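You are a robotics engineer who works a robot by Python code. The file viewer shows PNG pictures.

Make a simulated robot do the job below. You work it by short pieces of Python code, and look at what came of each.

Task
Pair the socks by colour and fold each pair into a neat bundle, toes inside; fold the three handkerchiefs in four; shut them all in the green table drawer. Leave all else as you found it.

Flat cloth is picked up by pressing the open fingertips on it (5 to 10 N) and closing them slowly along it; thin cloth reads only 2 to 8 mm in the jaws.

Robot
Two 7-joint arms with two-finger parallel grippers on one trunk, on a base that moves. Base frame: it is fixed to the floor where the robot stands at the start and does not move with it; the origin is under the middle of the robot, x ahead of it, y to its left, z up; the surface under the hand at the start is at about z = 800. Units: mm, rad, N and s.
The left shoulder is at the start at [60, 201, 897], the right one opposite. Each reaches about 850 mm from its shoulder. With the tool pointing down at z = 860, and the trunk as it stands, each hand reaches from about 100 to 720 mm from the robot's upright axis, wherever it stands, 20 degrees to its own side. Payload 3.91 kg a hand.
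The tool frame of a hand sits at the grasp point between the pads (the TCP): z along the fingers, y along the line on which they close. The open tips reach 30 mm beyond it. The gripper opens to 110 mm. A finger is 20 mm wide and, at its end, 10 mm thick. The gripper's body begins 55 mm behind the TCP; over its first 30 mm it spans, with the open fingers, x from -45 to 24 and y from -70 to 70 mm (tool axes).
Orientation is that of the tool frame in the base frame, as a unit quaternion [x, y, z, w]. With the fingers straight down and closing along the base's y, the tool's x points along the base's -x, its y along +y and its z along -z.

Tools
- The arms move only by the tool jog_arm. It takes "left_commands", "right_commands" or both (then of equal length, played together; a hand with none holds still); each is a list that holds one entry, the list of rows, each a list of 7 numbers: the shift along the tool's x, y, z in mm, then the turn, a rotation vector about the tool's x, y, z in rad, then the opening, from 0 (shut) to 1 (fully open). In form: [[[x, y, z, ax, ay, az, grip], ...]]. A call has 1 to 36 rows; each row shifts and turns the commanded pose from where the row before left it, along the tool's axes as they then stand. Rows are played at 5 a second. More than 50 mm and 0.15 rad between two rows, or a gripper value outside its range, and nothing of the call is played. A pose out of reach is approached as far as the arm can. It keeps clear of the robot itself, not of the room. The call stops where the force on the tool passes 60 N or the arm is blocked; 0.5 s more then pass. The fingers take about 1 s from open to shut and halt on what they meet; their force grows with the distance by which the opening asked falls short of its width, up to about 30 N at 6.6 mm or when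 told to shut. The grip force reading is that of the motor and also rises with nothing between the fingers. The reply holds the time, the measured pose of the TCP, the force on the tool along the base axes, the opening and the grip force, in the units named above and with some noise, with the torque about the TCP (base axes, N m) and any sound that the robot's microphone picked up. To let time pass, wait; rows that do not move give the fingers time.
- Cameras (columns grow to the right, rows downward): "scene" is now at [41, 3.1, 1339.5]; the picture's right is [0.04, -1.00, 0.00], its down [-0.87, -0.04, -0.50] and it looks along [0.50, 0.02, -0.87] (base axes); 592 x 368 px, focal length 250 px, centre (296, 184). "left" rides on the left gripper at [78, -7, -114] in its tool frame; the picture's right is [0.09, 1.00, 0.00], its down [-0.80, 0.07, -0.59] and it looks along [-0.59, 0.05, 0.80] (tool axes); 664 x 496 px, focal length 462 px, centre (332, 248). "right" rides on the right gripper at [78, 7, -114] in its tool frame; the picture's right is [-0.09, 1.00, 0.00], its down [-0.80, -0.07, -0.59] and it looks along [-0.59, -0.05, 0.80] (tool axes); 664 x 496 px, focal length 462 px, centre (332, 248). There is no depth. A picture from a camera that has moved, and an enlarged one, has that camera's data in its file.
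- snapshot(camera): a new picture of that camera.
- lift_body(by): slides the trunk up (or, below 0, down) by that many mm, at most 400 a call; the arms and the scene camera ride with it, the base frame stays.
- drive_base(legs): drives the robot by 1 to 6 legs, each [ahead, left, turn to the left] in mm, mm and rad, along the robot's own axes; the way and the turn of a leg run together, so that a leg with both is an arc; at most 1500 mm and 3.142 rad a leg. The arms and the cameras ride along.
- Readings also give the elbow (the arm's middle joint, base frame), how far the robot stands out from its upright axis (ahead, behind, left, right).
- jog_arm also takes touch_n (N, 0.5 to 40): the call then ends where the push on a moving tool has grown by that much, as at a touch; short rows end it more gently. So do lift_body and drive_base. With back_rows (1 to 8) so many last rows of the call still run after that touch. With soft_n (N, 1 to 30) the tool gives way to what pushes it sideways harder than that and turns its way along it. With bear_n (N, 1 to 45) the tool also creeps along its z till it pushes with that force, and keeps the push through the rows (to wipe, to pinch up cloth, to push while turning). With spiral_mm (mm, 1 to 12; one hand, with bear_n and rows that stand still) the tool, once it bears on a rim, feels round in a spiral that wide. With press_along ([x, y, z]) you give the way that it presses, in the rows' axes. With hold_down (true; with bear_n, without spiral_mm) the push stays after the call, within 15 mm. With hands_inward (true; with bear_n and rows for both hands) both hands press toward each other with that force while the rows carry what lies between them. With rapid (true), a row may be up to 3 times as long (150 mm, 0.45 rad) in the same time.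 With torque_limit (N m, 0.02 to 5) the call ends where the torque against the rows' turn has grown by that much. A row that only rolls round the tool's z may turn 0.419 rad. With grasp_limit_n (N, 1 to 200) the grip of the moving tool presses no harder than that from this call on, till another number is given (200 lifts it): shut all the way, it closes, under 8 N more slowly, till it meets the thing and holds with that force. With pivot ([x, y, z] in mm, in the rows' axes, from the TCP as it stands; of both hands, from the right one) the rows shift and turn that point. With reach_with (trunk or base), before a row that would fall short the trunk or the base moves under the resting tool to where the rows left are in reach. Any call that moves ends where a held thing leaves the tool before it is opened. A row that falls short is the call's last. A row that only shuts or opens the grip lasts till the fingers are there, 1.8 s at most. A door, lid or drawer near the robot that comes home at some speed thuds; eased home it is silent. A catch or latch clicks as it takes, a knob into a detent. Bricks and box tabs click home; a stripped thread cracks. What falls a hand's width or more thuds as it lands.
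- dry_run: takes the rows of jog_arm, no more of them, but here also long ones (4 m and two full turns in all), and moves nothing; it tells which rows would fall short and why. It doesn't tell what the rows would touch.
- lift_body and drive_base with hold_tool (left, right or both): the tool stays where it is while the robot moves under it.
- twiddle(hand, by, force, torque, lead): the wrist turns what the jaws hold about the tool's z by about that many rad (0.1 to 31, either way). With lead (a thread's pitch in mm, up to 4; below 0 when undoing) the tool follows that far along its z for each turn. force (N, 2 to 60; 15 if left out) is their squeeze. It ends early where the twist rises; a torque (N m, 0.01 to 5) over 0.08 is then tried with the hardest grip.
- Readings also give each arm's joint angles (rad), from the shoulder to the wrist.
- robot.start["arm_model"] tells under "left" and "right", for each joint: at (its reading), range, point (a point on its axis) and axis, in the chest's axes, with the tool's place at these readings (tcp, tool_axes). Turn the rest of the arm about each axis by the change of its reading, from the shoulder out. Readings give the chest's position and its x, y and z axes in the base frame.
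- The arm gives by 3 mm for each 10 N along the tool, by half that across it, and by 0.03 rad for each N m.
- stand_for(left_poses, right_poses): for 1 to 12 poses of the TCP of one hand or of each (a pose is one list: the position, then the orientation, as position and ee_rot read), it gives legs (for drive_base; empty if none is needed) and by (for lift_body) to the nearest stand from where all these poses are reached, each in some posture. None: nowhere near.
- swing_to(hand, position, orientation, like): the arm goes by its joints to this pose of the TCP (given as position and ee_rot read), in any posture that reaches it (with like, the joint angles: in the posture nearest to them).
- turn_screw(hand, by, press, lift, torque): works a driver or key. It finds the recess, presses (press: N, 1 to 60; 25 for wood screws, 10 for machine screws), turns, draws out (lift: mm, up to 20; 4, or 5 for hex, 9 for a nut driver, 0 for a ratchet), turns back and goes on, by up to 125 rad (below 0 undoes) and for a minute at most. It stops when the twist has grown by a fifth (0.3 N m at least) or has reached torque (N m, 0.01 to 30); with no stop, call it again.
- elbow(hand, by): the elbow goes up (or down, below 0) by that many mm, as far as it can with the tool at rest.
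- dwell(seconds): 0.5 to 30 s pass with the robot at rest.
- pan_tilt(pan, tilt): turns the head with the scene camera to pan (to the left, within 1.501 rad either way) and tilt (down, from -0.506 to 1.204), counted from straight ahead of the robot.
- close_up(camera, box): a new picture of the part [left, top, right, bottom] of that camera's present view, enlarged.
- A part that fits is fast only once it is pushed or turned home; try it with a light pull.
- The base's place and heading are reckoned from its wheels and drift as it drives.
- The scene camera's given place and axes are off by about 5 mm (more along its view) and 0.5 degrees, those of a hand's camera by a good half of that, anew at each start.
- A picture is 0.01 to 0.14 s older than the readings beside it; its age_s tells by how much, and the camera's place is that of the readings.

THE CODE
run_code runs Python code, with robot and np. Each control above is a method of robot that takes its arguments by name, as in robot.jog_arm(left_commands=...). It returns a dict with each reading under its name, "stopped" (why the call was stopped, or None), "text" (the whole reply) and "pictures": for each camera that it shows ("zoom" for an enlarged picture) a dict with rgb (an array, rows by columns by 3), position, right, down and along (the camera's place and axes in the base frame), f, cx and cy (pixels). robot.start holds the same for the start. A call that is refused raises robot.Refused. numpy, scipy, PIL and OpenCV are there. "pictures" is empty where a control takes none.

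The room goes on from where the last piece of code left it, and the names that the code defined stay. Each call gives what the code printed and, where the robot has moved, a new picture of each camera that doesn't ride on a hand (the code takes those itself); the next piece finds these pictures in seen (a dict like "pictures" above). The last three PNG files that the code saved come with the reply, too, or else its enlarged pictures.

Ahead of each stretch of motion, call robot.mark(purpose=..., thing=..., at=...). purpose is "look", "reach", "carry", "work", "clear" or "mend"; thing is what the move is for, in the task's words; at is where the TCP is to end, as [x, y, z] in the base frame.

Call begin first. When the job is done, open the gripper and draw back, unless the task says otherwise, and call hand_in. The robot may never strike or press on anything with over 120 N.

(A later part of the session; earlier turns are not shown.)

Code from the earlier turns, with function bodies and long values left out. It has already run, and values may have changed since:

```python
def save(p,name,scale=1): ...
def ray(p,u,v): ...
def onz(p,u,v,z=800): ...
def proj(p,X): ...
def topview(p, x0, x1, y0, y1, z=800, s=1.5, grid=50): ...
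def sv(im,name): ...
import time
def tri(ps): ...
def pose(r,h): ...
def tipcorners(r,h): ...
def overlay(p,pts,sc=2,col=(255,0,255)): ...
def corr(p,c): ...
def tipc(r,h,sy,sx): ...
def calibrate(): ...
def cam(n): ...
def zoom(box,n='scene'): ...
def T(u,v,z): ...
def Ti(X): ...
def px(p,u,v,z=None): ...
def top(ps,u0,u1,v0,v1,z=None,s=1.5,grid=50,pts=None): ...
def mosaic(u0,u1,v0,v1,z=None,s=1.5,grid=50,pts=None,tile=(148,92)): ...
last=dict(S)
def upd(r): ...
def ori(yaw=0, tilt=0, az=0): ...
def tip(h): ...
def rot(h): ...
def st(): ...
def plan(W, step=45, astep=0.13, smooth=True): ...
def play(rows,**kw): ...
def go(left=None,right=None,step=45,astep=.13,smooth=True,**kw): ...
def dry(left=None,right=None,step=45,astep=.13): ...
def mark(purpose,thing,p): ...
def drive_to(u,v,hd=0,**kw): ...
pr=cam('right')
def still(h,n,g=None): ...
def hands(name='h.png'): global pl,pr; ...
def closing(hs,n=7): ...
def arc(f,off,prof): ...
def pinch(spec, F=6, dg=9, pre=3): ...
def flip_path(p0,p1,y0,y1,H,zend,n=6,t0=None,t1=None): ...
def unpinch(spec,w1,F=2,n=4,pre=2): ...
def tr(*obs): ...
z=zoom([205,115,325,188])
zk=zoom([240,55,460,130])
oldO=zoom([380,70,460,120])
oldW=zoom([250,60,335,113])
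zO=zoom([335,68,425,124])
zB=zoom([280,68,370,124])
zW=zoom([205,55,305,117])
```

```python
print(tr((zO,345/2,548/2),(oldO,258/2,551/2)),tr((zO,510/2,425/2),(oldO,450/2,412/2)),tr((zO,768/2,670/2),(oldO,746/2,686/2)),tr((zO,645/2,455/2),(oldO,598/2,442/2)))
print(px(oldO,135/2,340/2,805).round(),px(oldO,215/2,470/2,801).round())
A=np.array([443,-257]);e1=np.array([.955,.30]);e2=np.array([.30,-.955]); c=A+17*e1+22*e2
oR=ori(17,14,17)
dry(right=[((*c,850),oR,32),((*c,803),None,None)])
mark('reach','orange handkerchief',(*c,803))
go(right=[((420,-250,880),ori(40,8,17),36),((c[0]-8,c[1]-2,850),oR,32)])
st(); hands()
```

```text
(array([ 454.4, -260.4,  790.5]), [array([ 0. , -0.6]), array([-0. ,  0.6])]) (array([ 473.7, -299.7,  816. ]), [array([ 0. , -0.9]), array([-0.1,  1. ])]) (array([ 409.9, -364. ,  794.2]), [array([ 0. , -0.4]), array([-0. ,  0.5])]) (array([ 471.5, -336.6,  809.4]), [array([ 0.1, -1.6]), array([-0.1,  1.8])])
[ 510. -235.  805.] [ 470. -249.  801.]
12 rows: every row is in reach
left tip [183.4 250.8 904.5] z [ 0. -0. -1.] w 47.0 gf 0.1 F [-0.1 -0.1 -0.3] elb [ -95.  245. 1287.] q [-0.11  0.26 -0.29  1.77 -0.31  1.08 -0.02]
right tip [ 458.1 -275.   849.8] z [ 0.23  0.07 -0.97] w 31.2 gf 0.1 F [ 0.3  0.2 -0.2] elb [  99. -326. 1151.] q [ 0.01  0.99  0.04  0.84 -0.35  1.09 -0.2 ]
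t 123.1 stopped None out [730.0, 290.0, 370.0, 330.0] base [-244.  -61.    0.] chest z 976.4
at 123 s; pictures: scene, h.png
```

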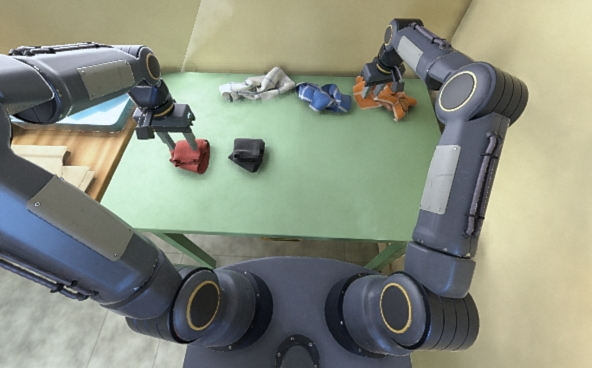

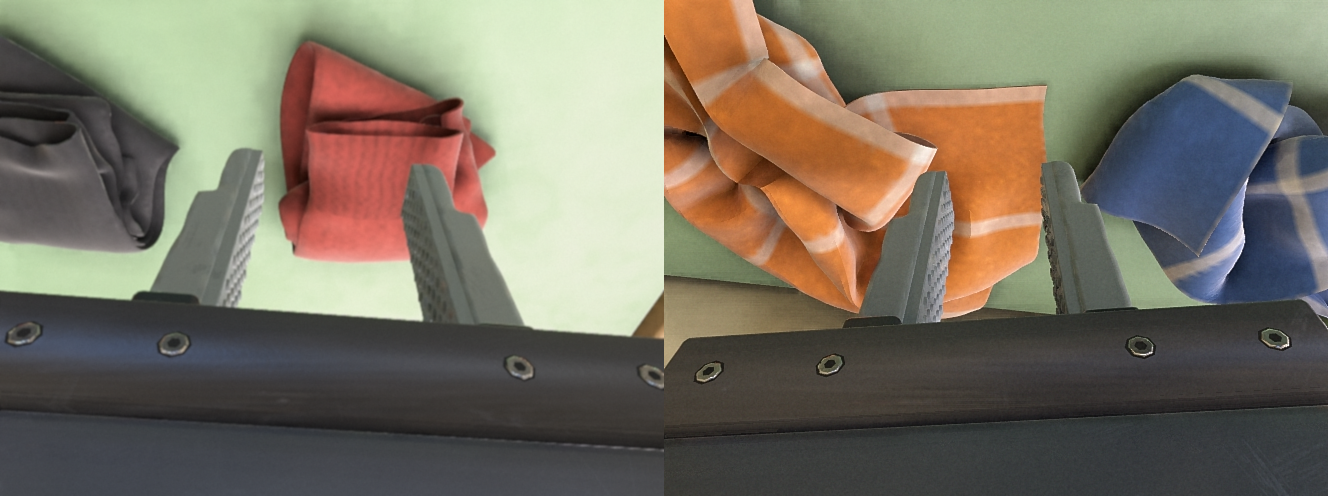

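```python
print(tr((zO,345/2,548/2),(pr,1046-664,86)), px(pr,1046-664,86,801).round(1), px(pr,1043-664,160,801).round(), tr((zO,510/2,425/2),(pr,936-664,148)))
A=px(pr,1046-664,86,801)[:2]; c=A+17*e1+22*e2; print(c)
go(right=[((*(c-3*e2),820),None,None),((*c,805),None,None)],step=20)
hands('h0.png')
mark('work','orange handkerchief',(*c,803))
pinch({'right':0},dg=6,F=6); st(); hands()
```

```text
(array([ 443.3, -256.9,  801. ]), [array([-0.2, -0.4]), array([-0.2, -0.6])]) [ 443.5 -256.7  801. ] [ 480. -247.  801.] (array([ 465.1, -296.8,  823. ]), [array([0.1, 0.3]), array([0.2, 0.4])])
[ 466.32858118 -272.59801122]
left tip [183.3 250.9 904.5] z [ 0. -0. -1.] w 47.0 gf 0.1 F [ 0.  -0.2 -0.3] elb [ -95.  245. 1287.] q [-0.11  0.26 -0.29  1.77 -0.31  1.08 -0.02]
right tip [ 468.2 -272.2  803.8] z [ 0.24  0.07 -0.97] w 3.6 gf 2.8 F [ 1.  -0.4  6.1] elb [ 114. -323. 1125.] q [ 0.02  1.08  0.04  0.82 -0.35  1.02 -0.2 ]
t 131.5 stopped None out [740.0, 290.0, 370.0, 330.0] base [-244.  -61.    0.] chest z 976.4
at 132 s; pictures: scene, h0.png, h.png
```

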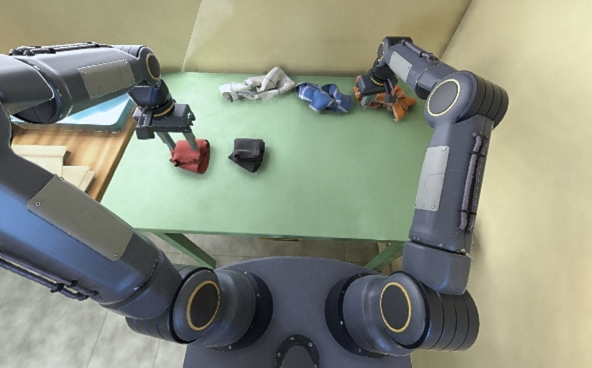

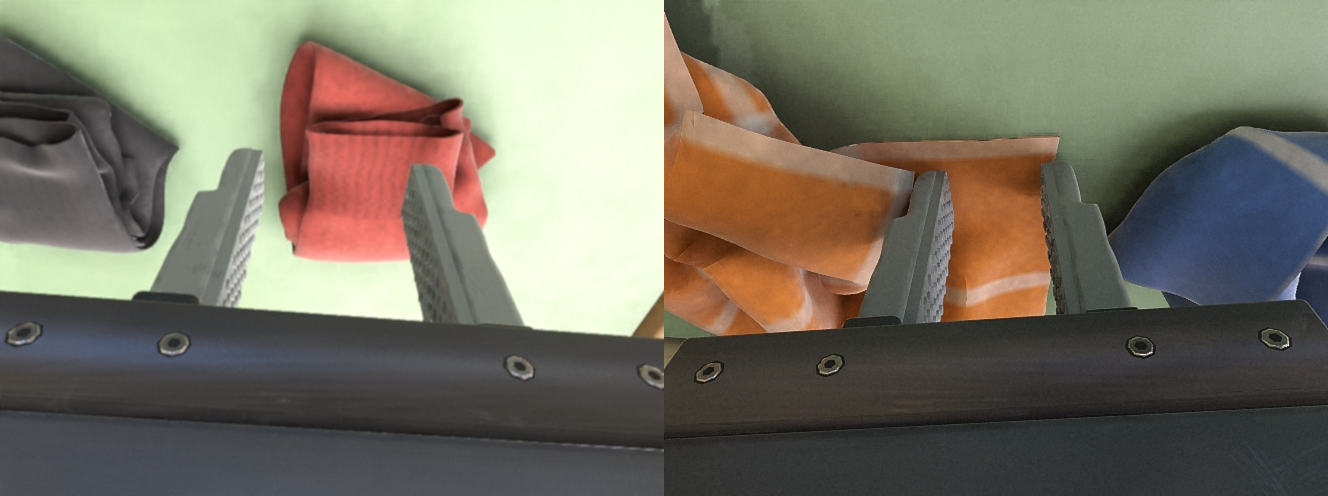

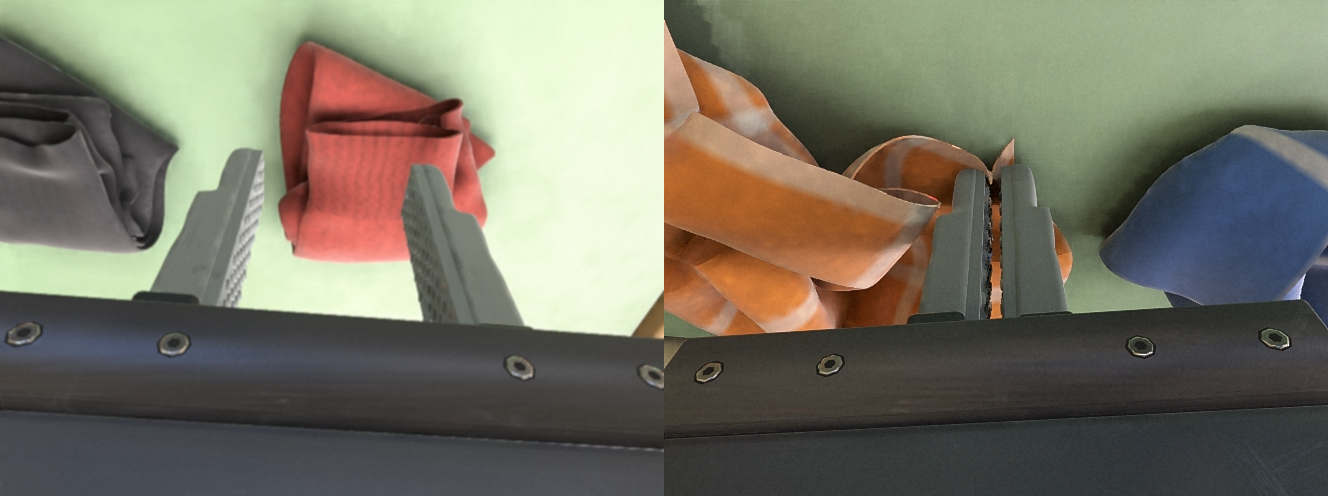

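```python
oH=ori(20,45,20)
W=[((440,-272,880),ori(17,18,17),None),((340,-250,1030),ori(18,30,18),None),((230,-180,1215),oH,None)]
dry(right=W)
mark('carry','orange handkerchief',(230,-180,1215))
go(right=W[:1],step=35); st(); hands('h0.png')
if last['right_grip_width']>0.8:
    go(right=W[1:],step=40); st(); hands()
```

```text
12 rows: every row is in reach
left tip [183.4 250.8 904.6] z [ 0. -0. -1.] w 47.0 gf 0.0 F [-0.1 -0.2 -0.5] elb [ -95.  245. 1287.] q [-0.11  0.26 -0.29  1.77 -0.31  1.08 -0.02]
right tip [ 440.  -272.   876.3] z [ 0.29  0.09 -0.95] w 1.7 gf 30.2 F [ 0.5 -0.3 -0.4] elb [  72. -336. 1184.] q [ 0.    0.86  0.05  1.01 -0.34  1.   -0.18]
t 132.9 stopped None out [700.0, 290.0, 370.0, 340.0] base [-244.  -61.    0.] chest z 976.3
left tip [183.5 250.8 904.4] z [ 0. -0. -1.] w 47.0 gf 0.0 F [ 0.  -0.3 -0.2] elb [ -94.  245. 1286.] q [-0.11  0.27 -0.29  1.76 -0.3   1.08 -0.02]
right tip [ 229.5 -179.4 1214.2] z [ 0.67  0.24 -0.71] w 1.7 gf 30.0 F [ 0.5 -0.7 -1.3] elb [-193. -378. 1293.] q [-0.31 -0.03  0.25  1.49 -0.43  1.08  0.16]
t 135.6 stopped None out [480.0, 290.0, 370.0, 400.0] base [-244.  -61.    0.] chest z 976.3
at 136 s; pictures: scene, h0.png, h.png
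```

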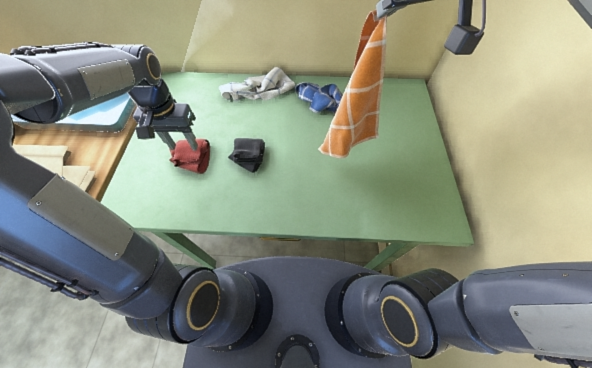

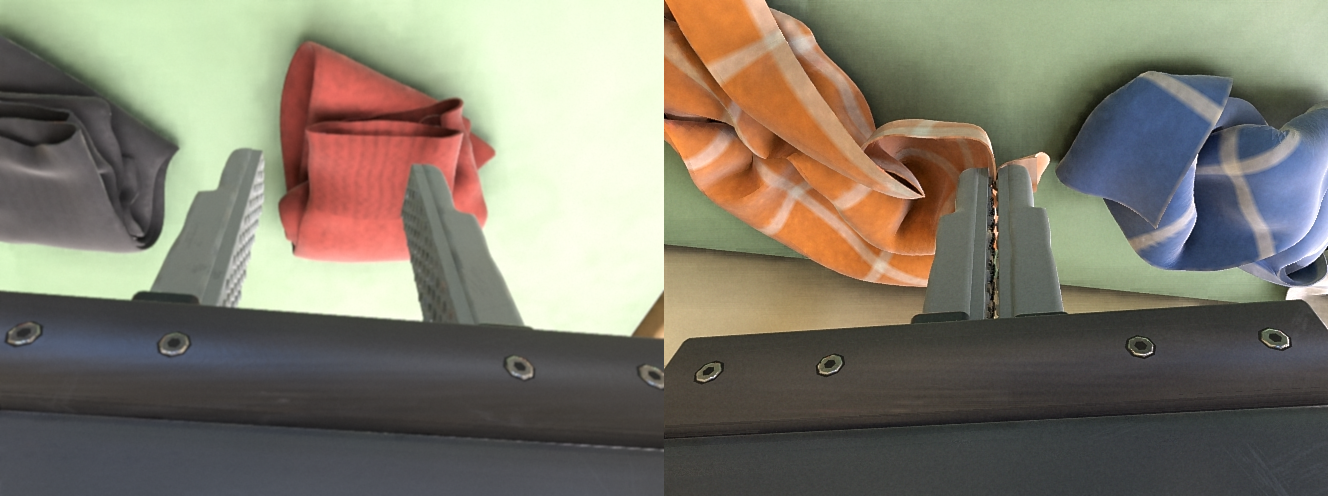

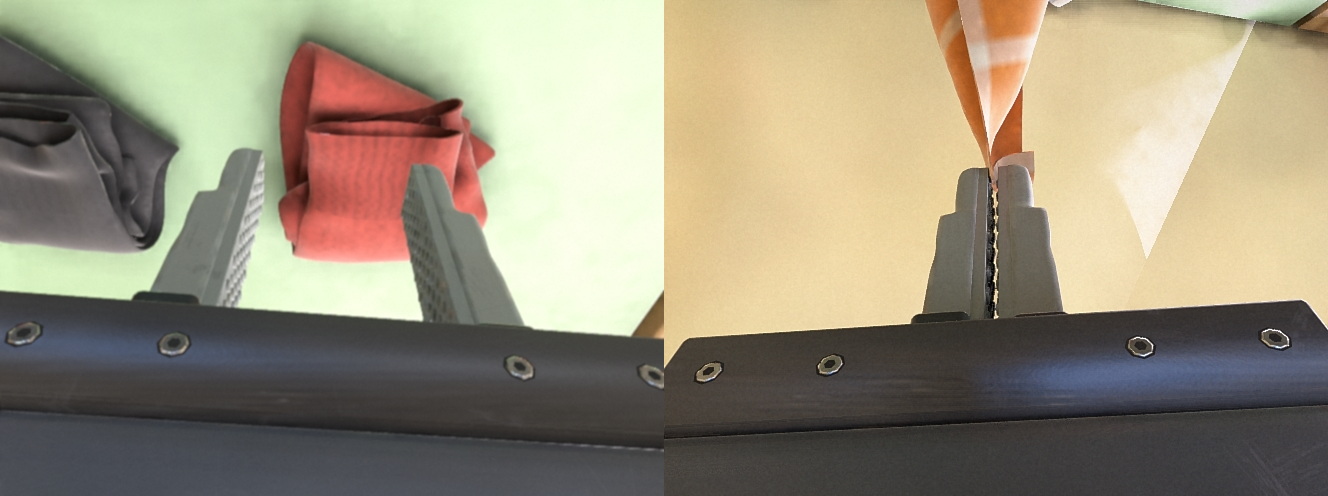

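```python
z=zoom([230,0,490,165]); save(z,'z1.png',2)
z2=zoom([295,85,415,165]); save(z2,'z2.png',2)
```

```text
at 139 s; pictures: z1.png, z2.png
```

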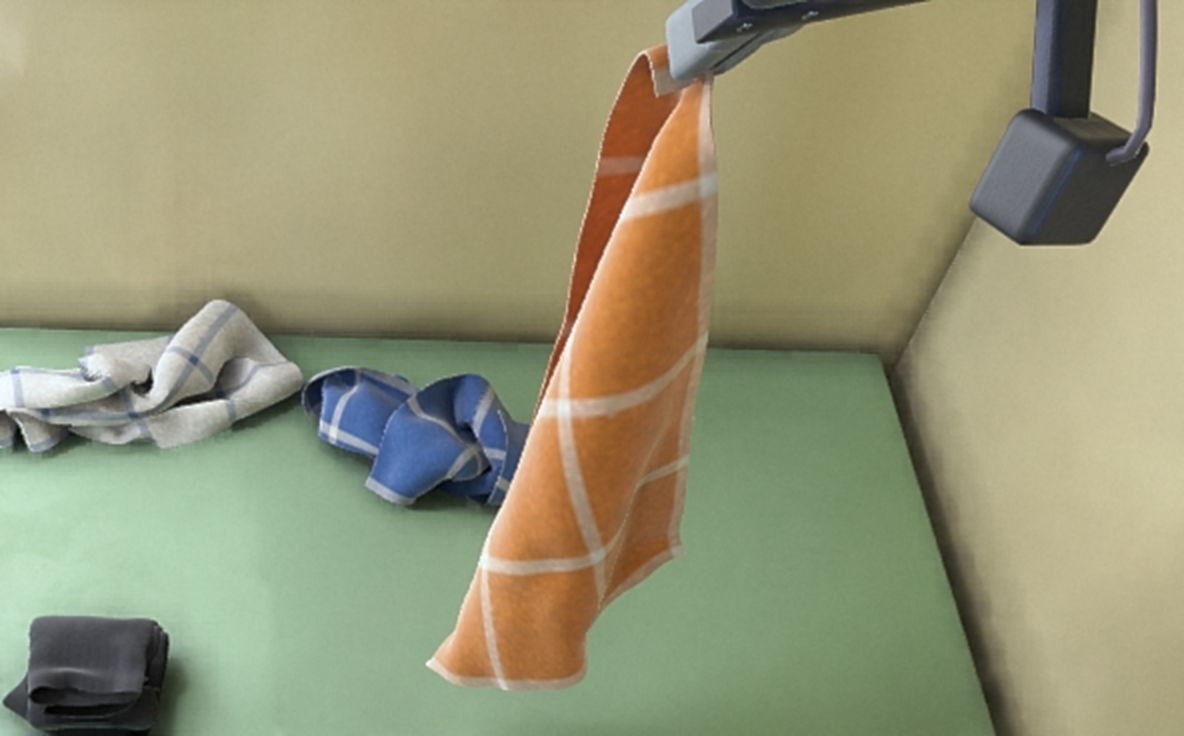

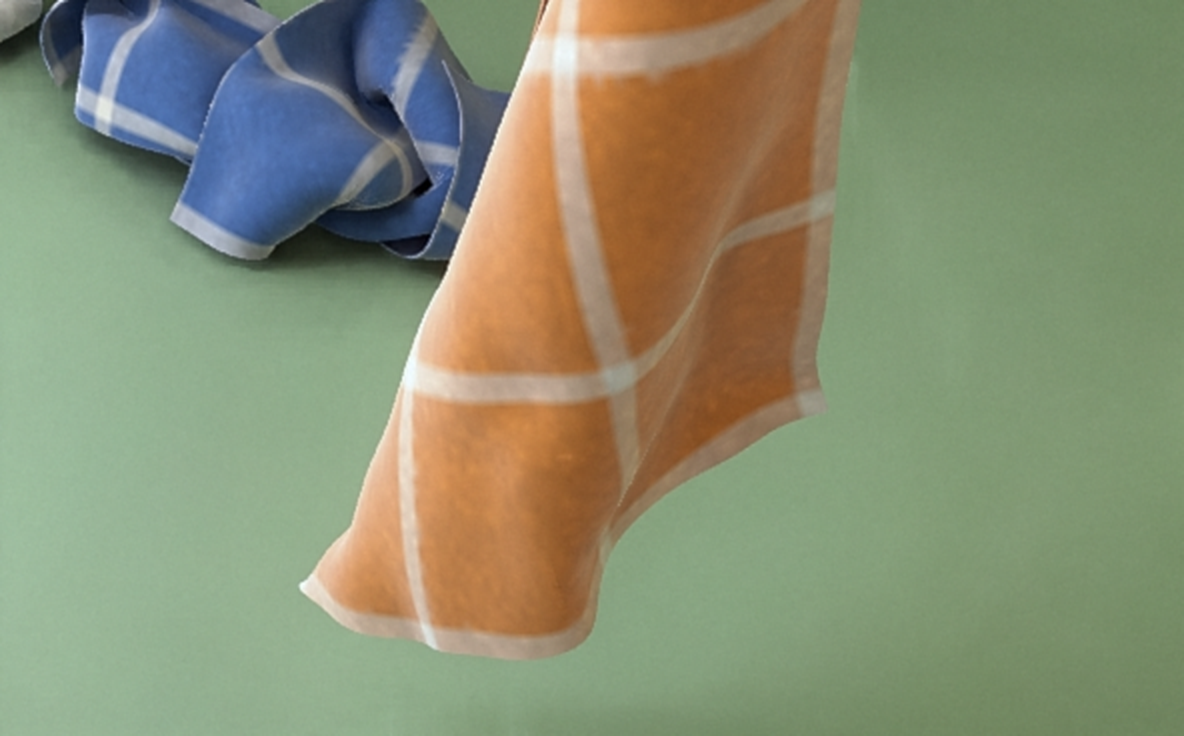

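```python
WL=[((150,170,960),ori(-25,28,-50),60),((130,40,995),ori(-55,60,-55),60)]
WR=[((220,-175,1212),ori(55,35,15),None),((215,-170,1208),ori(90,25,5),None)]
dry(left=WL,right=WR)
mark('reach','orange handkerchief',(200,-130,960))
go(left=WL,right=WR,astep=.1); st()
time.sleep(2)
hands(); z=zoom([230,0,490,185]); save(z,'z1.png',2)
```

```text
12 rows: every row is in reach
left tip [129.5  41.  995.5] z [ 0.49 -0.71 -0.5 ] w 60.1 gf 0.0 F [-0.7  0.1 -1.1] elb [-242.  284. 1278.] q [-0.45 -0.2  -0.46  2.37  0.93  0.58 -1.8 ]
right tip [ 214.8 -170.5 1208. ] z [ 0.42  0.03 -0.91] w 1.6 gf 29.7 F [ 0.4 -0.3 -0.4] elb [-116. -346. 1296.] q [-0.39  0.22  0.35  1.17 -0.58  1.61 -0.99]
t 143.2 stopped None out [470.0, 290.0, 410.0, 370.0] base [-244.  -61.    0.] chest z 976.3
at 145 s; pictures: scene, h.png, z1.png
```

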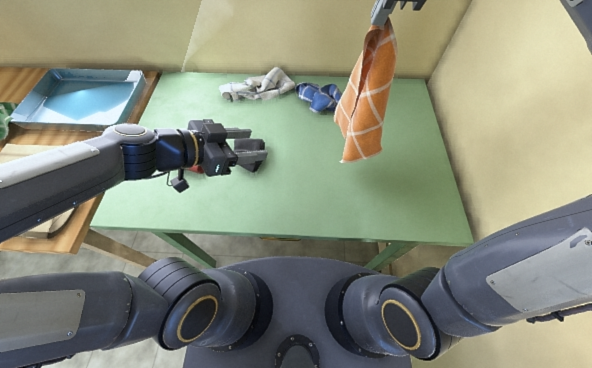

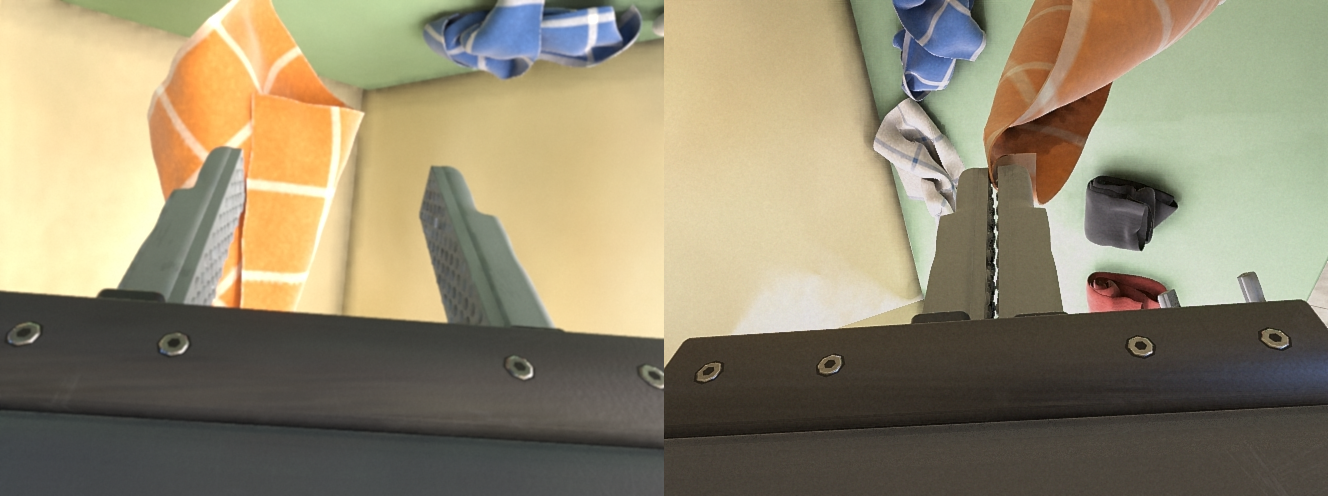

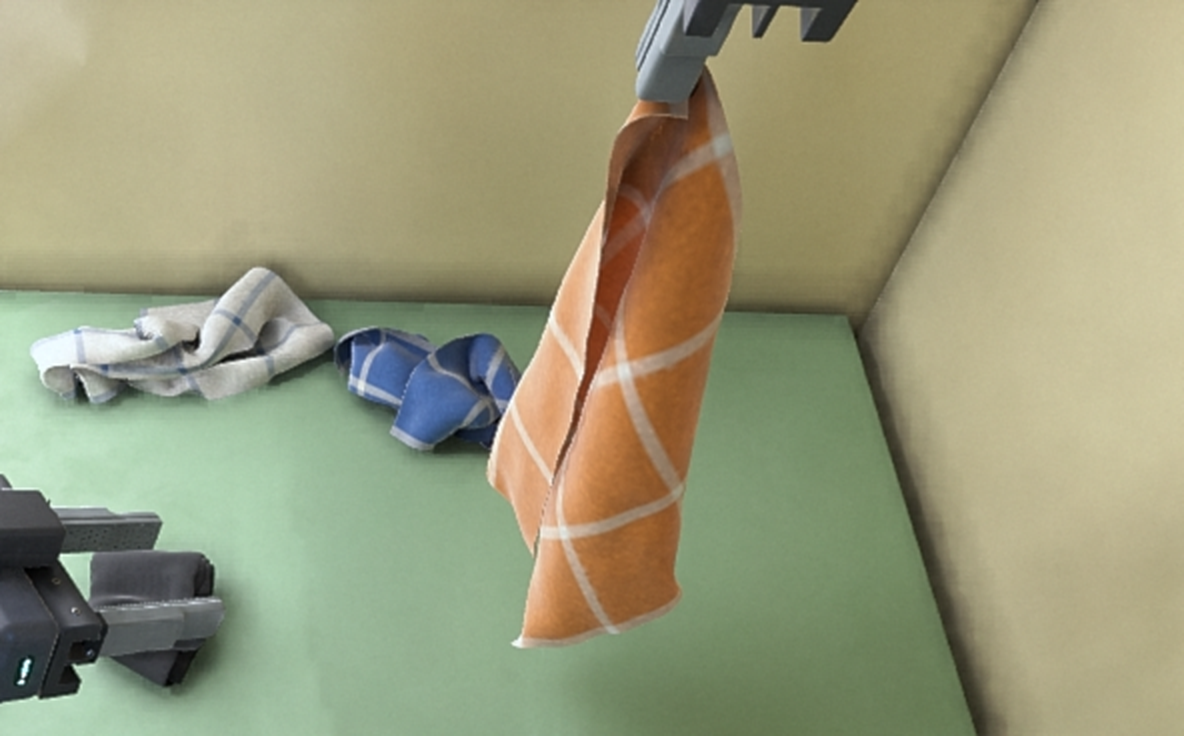

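```python
z2=zoom([315,75,405,150]); pl=cam('left'); zl=zoom([130,0,430,224],'left')
save(z2,'z2.png',2); save(zl,'z3.png',1.6)
print(z2['rgb'].shape,zl['rgb'].shape)
print('D',tr((z,535/2,553/2),(pl,254,95)),'fold',tr((z,491/2,480/2),(pl,362,110)),'edge',tr((z,553/2,485/2),(pl,248,185)),tr((z,584/2,378/2),(pl,242,276)))
```

```text
(368, 592, 3) (496, 664, 3)
D (array([ 204.3, -165.7,  929.6]), [array([0., 0.]), array([0., 0.])]) fold (array([ 281.6, -138.6,  924.3]), [array([-2.5, -5.8]), array([-7.7, -7. ])]) edge (array([ 200.9, -163.7,  997. ]), [array([-0.5, -1.7]), array([-2.1, -1.7])]) (array([ 203.2, -166.5, 1070.2]), [array([-0.2, -0.6]), array([-0.6, -0.5])])
at 145 s; pictures: z2.png, z3.png
```

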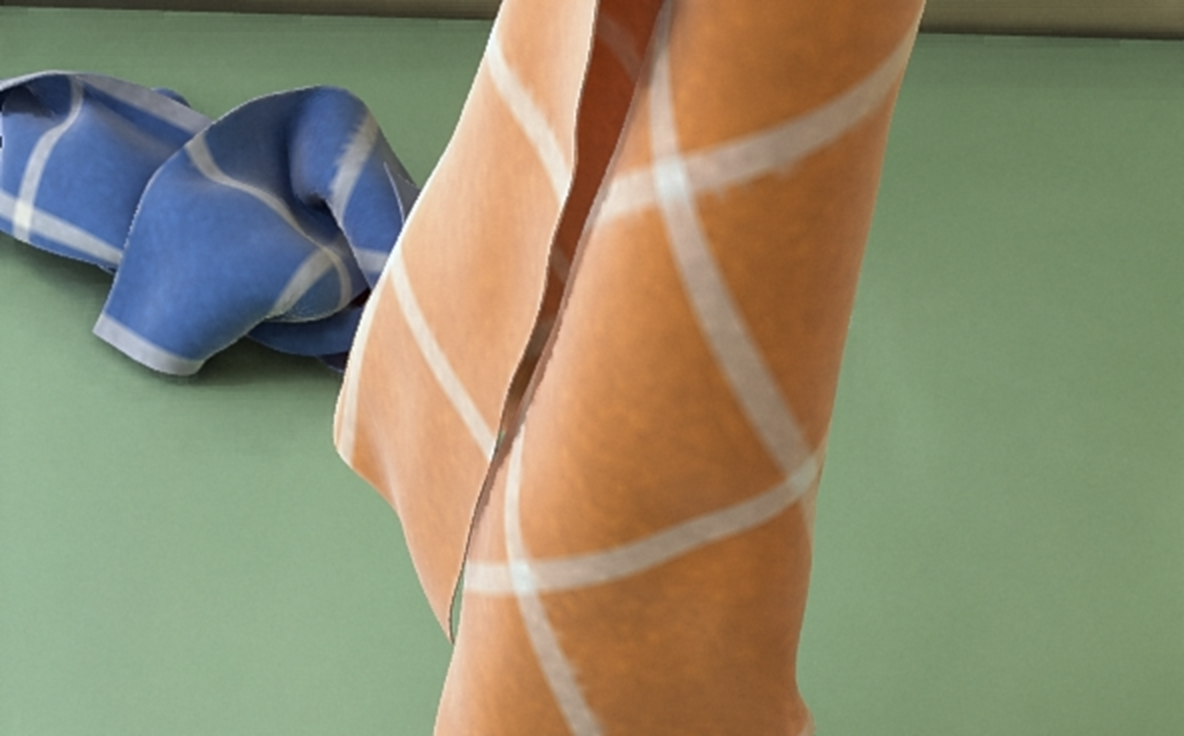

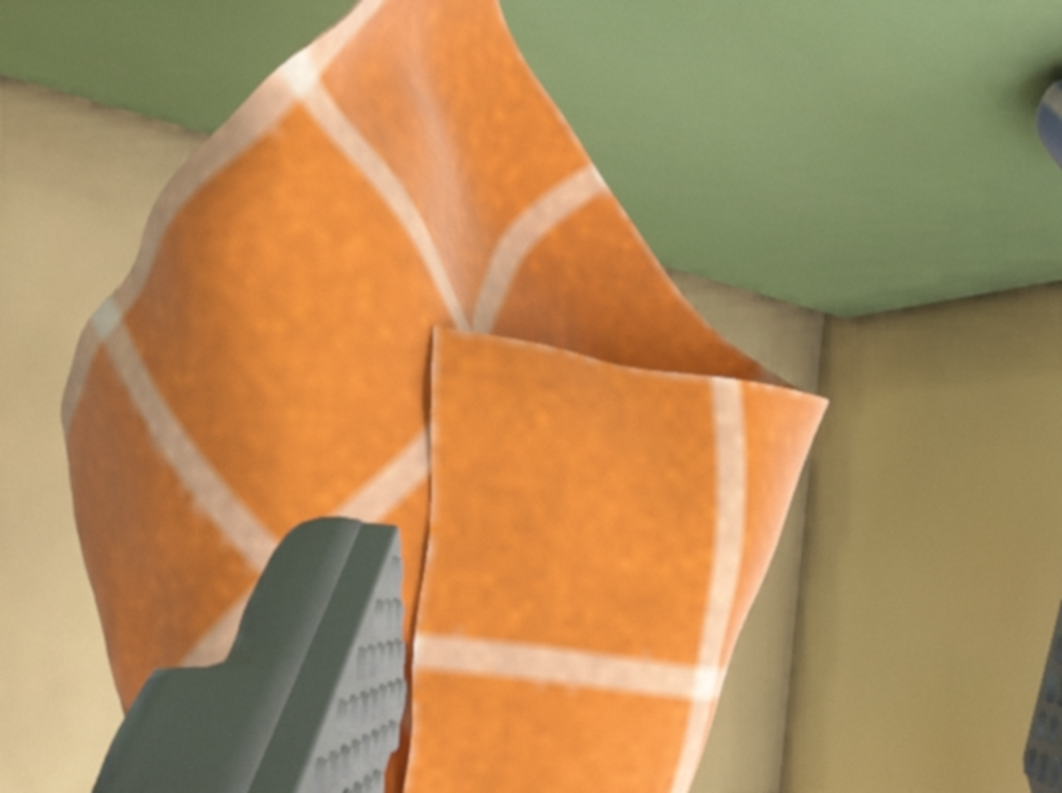

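```python
k=1.6
print('D',tr((z2,452/2,643/2),(zl,434/k,326/k)))
print('P1',tr((z2,523/2,578/2),(zl,275/k,560/k)))
print('hem stripe',tr((z,612/2,632/2),(zl,105/k,322/k)))
print('hem stripe2',tr((z,520/2,643/2),(zl,300/k,72/k)))
print('flap stripe',tr((z2,346/2,460/2),(zl,727/k,378/k)), tr((z2,493/2,452/2),(zl,416/k,650/k)))
# stripe from P1 toward the hidden side: points seen in left cam at 72 mm spacing
P1=tri([(z2,523/2,578/2),(zl,275/k,560/k)])[0]
o,d=ray(zl,430/k,440/k)
for s in np.arange(300,400,10): X=o+d*s; print(s,Ti(X).round(),np.linalg.norm(X-P1).round(),(proj(z2,X)*2).round())
```

```text
D (array([ 202.3, -166. ,  927.2]), [array([-0.3, -1.5]), array([-1.8, -1.6])])
P1 (array([ 173.9, -171.8,  981.9]), [array([0.8, 3.6]), array([4.1, 3.4])])
hem stripe (array([ 144.8, -207.5,  931.9]), [array([-0.2, -1.5]), array([-4.6, -3.8])])
hem stripe2 (array([ 166.7, -160.7,  885.8]), [array([-0.1, -1. ]), array([-3.6, -3.4])])
flap stripe (array([ 263.1, -140.9,  929.6]), [array([-0.7, -2. ]), array([-2.3, -2.2])]) (array([ 201.8, -163.6,  996.8]), [array([-0.3, -1.1]), array([-1.1, -1. ])])
300 [ 177. -114.  959.] 62.0 [267. 631.]
310 [ 182. -124.  958.] 55.0 [304. 620.]
320 [ 187. -133.  957.] 48.0 [340. 610.]
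330 [ 191. -142.  955.] 44.0 [376. 599.]
340 [ 196. -151.  954.] 41.0 [412. 589.]
350 [ 201. -161.  952.] 42.0 [447. 579.]
360 [ 206. -170.  951.] 44.0 [482. 569.]
370 [ 210. -179.  950.] 49.0 [517. 559.]
380 [ 215. -188.  948.] 56.0 [551. 549.]
390 [ 220. -198.  947.] 63.0 [584. 539.]
at 145 s; pictures: none, as the robot has not moved
```

```python
H2=tri([(z,520/2,643/2),(zl,300/k,72/k)])[0]; D=tri([(z2,452/2,643/2),(zl,434/k,326/k)])[0]
o,d=ray(zl,474/k,350/k)
for s in np.arange(340,410,8): X=o+d*s; print(s,Ti(X).round(),np.linalg.norm(X-P1).round(),np.linalg.norm(X-H2).round())
zr=zoom([280,0,600,240],'right'); save(zr,'z2.png',1.6)
print(proj(zr,D)*1.6,proj(zr,P1)*1.6)
```

```text
340 [ 204. -148.  935.] 61.0 62.0
348 [ 208. -156.  933.] 61.0 63.0
356 [ 212. -163.  931.] 64.0 64.0
364 [ 215. -170.  930.] 67.0 66.0
372 [ 219. -178.  928.] 71.0 70.0
380 [ 223. -185.  927.] 75.0 74.0
388 [ 227. -192.  925.] 81.0 79.0
396 [ 231. -200.  924.] 86.0 84.0
404 [ 235. -207.  922.] 93.0 90.0
[731.42585298  36.13105825] [841.31688138  70.97431123]
at 145 s; pictures: z2.png
```

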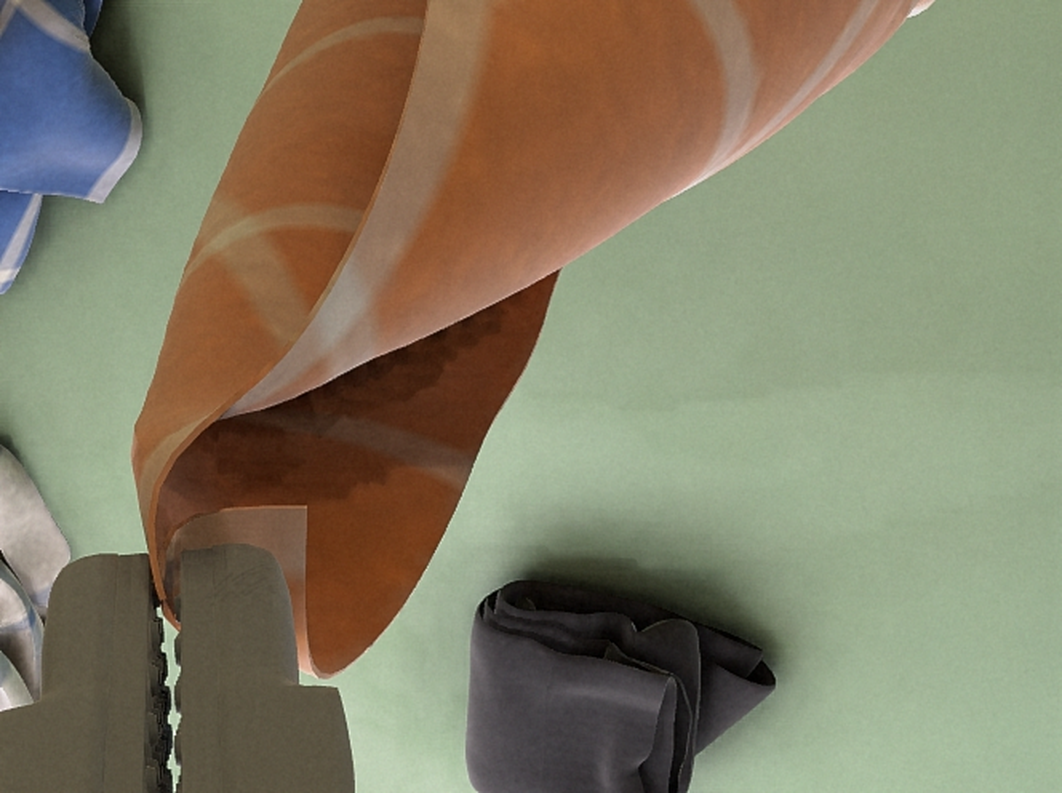

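```python
oL=ori(-12,68,-12); h_=np.array([.978,-.208]); y_=np.array([.208,.978]); c0=np.array([202,-165])+19*y_
WL=[((125,-70,1020),ori(-30,65,-30),50),((*(c0-35*h_),1040),oL,50)]
dry(left=WL+[((*(c0+20*h_),1025),None,None),((*(c0+20*h_),938),None,None)])
mark('reach','orange handkerchief',(*(c0+20*h_),938))
go(left=WL,step=35); st(); hands(); z2=zoom([280,45,420,135]); save(z2,'z2.png',2)
```

```text
12 rows: every row is in reach
left tip [ 172.8 -139.8 1039.3] z [ 0.91 -0.19 -0.38] w 50.2 gf 0.0 F [-1.3  0.2 -0.7] elb [-188.  109. 1313.] q [-1.61  0.45 -0.62  2.13  1.49 -0.68 -1.03]
right tip [ 215.  -171.  1207.6] z [ 0.42  0.04 -0.91] w 1.6 gf 30.2 F [ 0.5 -0.1 -0.6] elb [-116. -348. 1296.] q [-0.39  0.22  0.35  1.17 -0.58  1.61 -1.  ]
t 147.3 stopped None out [470.0, 290.0, 290.0, 370.0] base [-244.  -61.    0.] chest z 976.6
at 148 s; pictures: scene, h.png, z2.png
```

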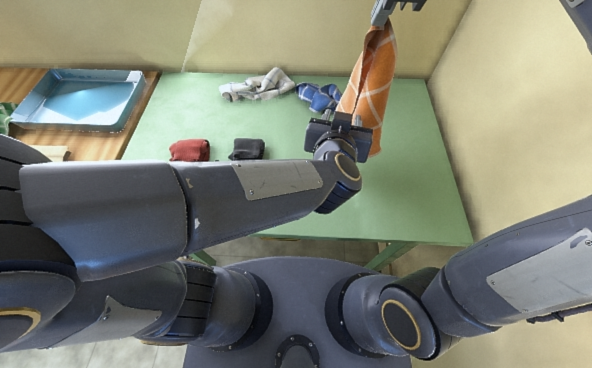

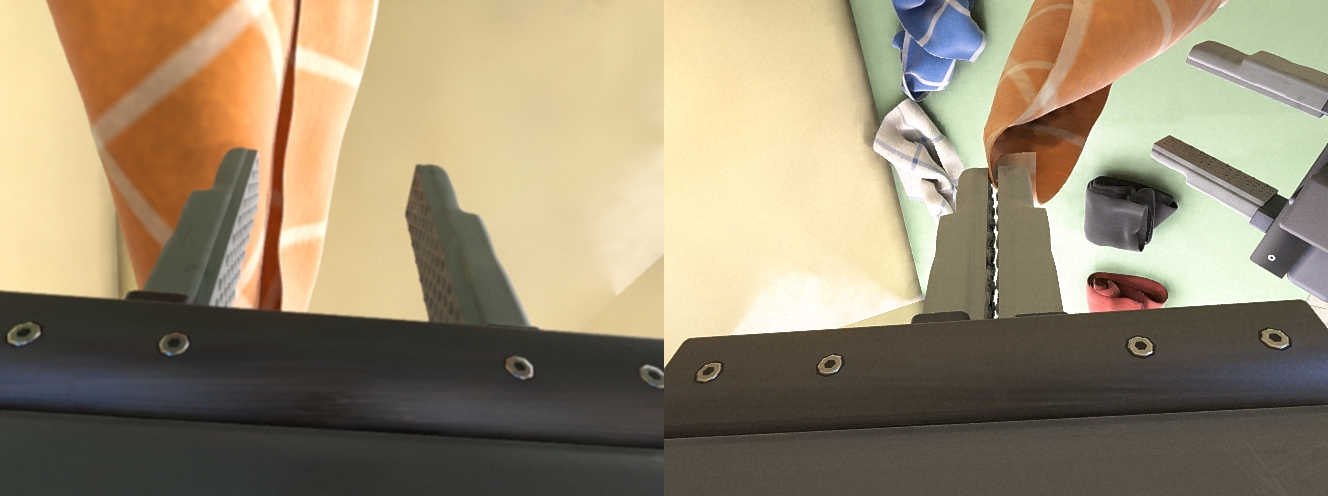

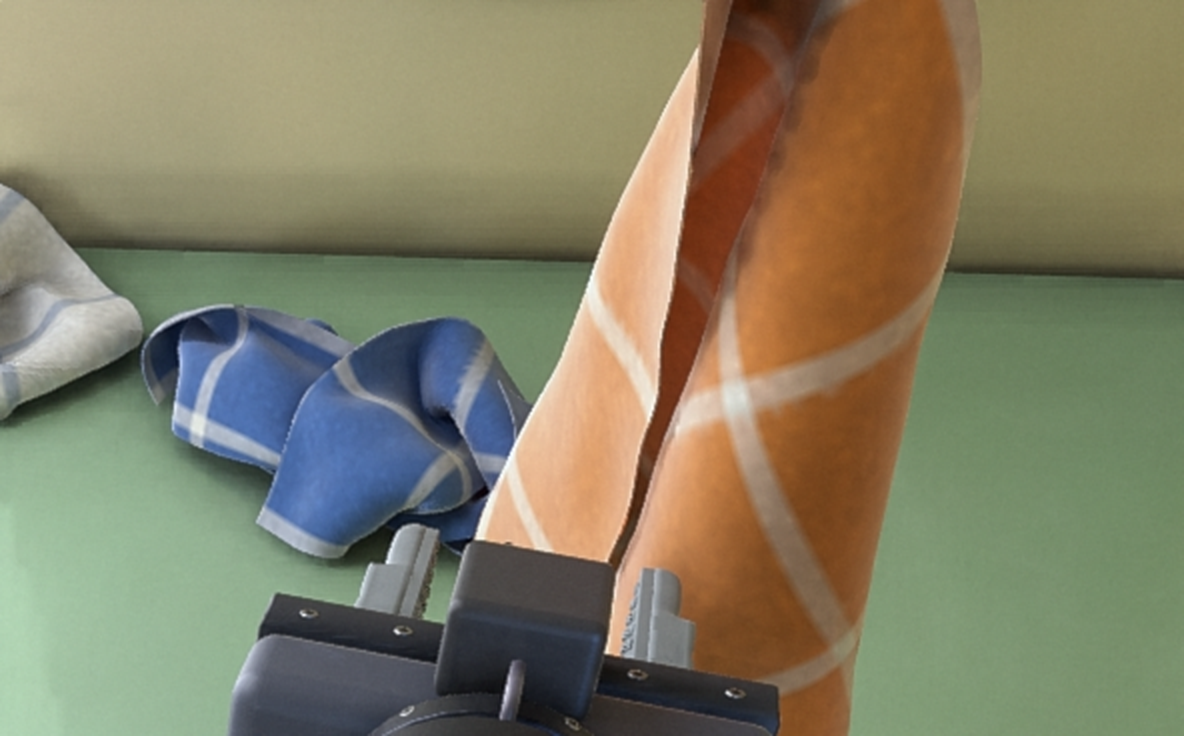

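```python
def atz(p,u,v,z): return px(p,u,v,z).round(1)
print([atz(z2,682/2,235/2,zz) for zz in(1100,1110,1120)], tr((z2,655/2,398/2),(pl,281,238)))
c0=np.array([204,-167])+21*y_
go(left=[((*(c0-30*h_),1112),None,None),((*(c0+14*h_),1105),None,None)],step=20); st(); hands(); z2=zoom([280,45,420,135]); save(z2,'z2.png',2)
```

```text
[array([ 229.3, -169.7, 1100. ]), array([ 215.7, -166.1, 1110. ]), array([ 202.2, -162.6, 1120. ])] (array([ 206.7, -167.2, 1070.2]), [array([-0.3, -0.1]), array([-0.3, -0. ])])
left tip [ 221.8 -148.8 1105.1] z [ 0.91 -0.19 -0.38] w 50.2 gf 0.0 F [-1.3 -0.1 -0.8] elb [-176.  119. 1314.] q [-1.53  0.42 -0.65  1.9   1.72 -0.62 -1.43]
right tip [ 215.1 -171.3 1207.6] z [ 0.42  0.04 -0.91] w 1.6 gf 30.2 F [ 0.5  0.1 -0.5] elb [-116. -348. 1296.] q [-0.39  0.22  0.35  1.17 -0.58  1.6  -1.  ]
t 149.5 stopped None out [480.0, 290.0, 290.0, 370.0] base [-244.  -61.    0.] chest z 976.7
at 150 s; pictures: scene, h.png, z2.png
```

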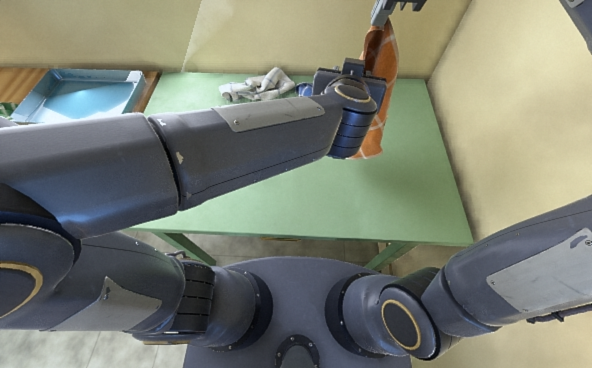

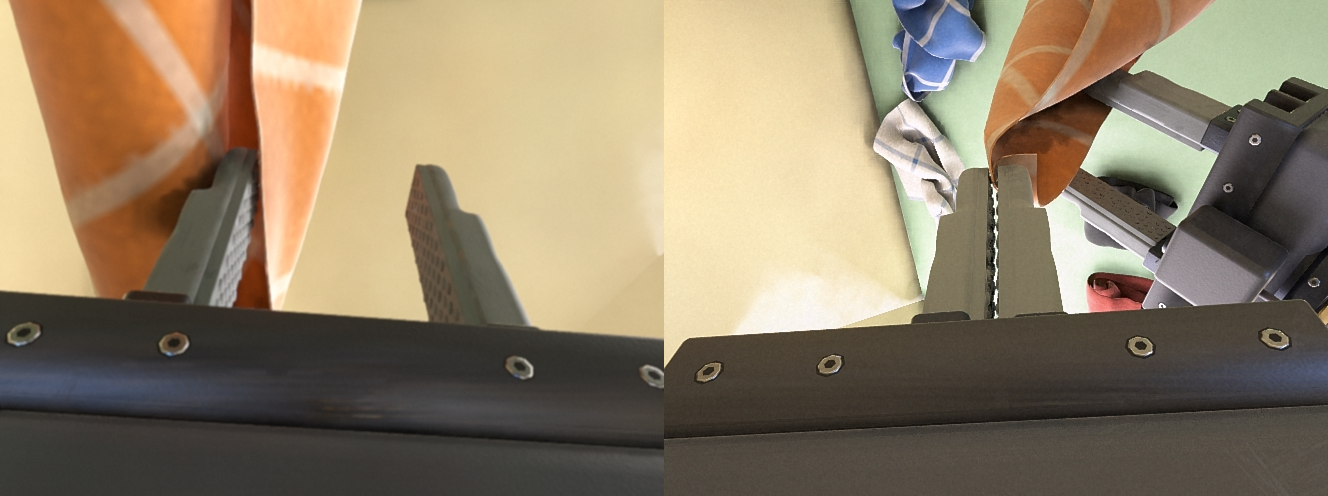

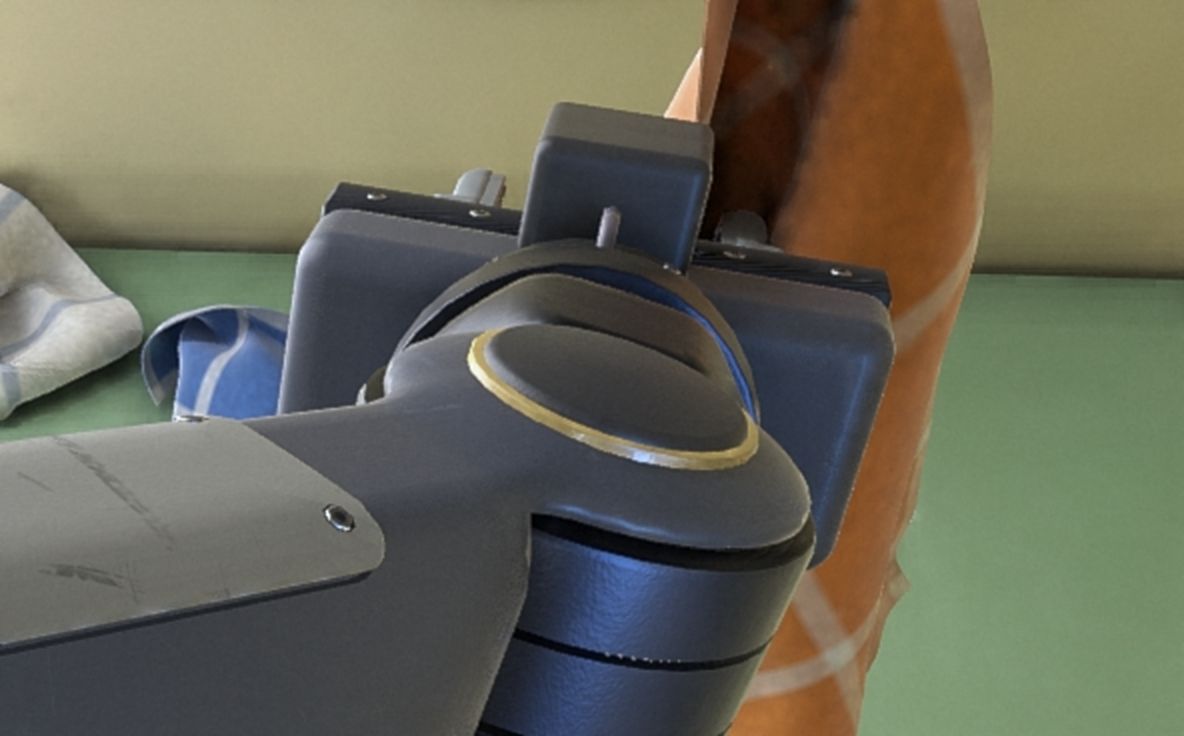

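```python
c1=np.array([203,-166])+26*h_
go(left=[((*(c1+20*y_),1085),None,46),((*(c1+20*y_),1010),None,36),((*(c1+20*y_),945),None,36)],step=22); st(); hands()
zl=zoom([200,60,480,270],'left'); save(zl,'z2.png',1.5)
```

```text
left tip [ 233.3 -152.3  945.2] z [ 0.91 -0.19 -0.38] w 36.1 gf 0.0 F [-1.1 -0.1 -0.7] elb [-131.    8. 1282.] q [-1.35  0.78 -0.56  2.09  1.   -0.63 -0.46]
right tip [ 214.9 -171.5 1207.6] z [ 0.42  0.04 -0.91] w 1.6 gf 30.4 F [ 0.4 -0.3 -0.4] elb [-116. -348. 1296.] q [-0.39  0.22  0.35  1.17 -0.58  1.61 -1.  ]
t 155.4 stopped None out [490.0, 290.0, 290.0, 370.0] base [-244.  -61.    0.] chest z 976.1
at 156 s; pictures: scene, h.png, z2.png
```

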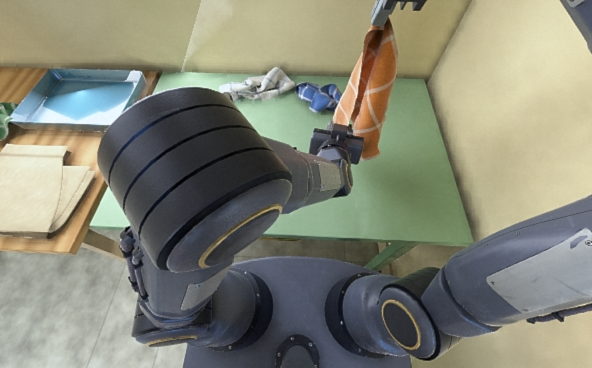

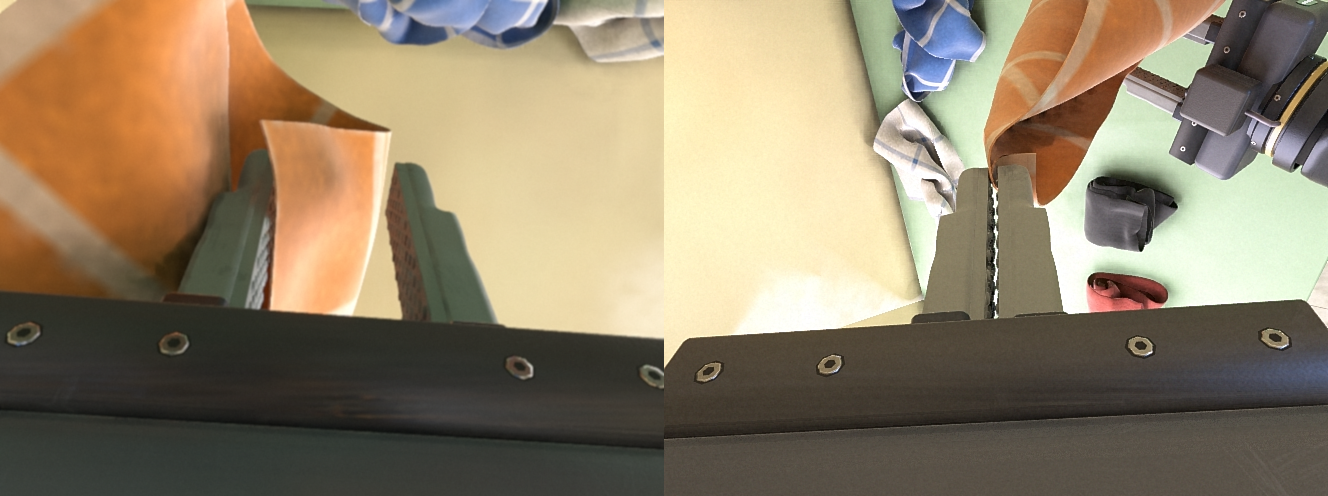

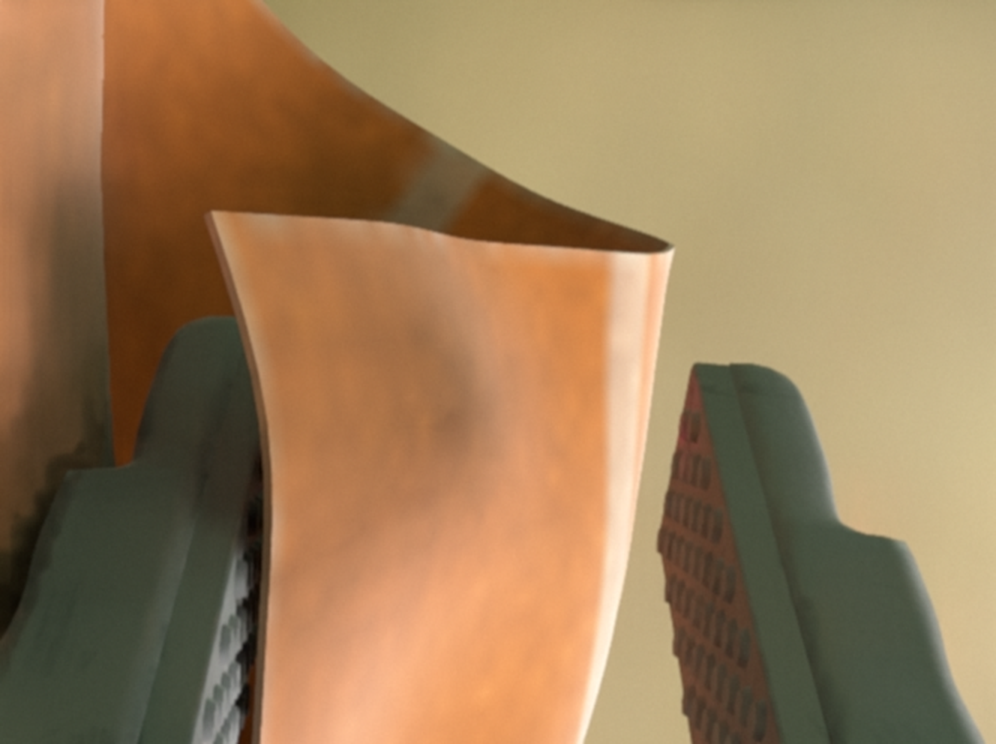

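```python
def intool(h,X):
    p,q=pose(last,h); return q.inv().apply(np.asarray(X)-p)
def on_y(h,p,u,v,y):
    o,d=ray(p,u,v); a=intool(h,o); b=intool(h,o+d)-a; return a+b*(y-a[1])/b[1]
for yy in(-17,-19,-21): print(yy,on_y('left',pl,261,120,yy).round(1),on_y('left',pl,274,200,yy).round(1),on_y('left',pl,271,290,yy).round(1))
o,d=ray(pl,261,120); print(intool('left',o+d*(928-o[2])/d[2]).round(1))
```

```text
-17 [ 43.2 -17.  -32.6] [ 12.3 -17.   -6.7] [-14.2 -17.  -11.1]
-19 [ 36.8 -19.  -16.6] [ -0.7 -19.   14.9] [-32.9 -19.    9.6]
-21 [ 30.4 -21.   -0.5] [-13.8 -21.   36.5] [-51.7 -21.   30.3]
[ 15.7 -25.6  36.5]
at 156 s; pictures: none, as the robot has not moved
```

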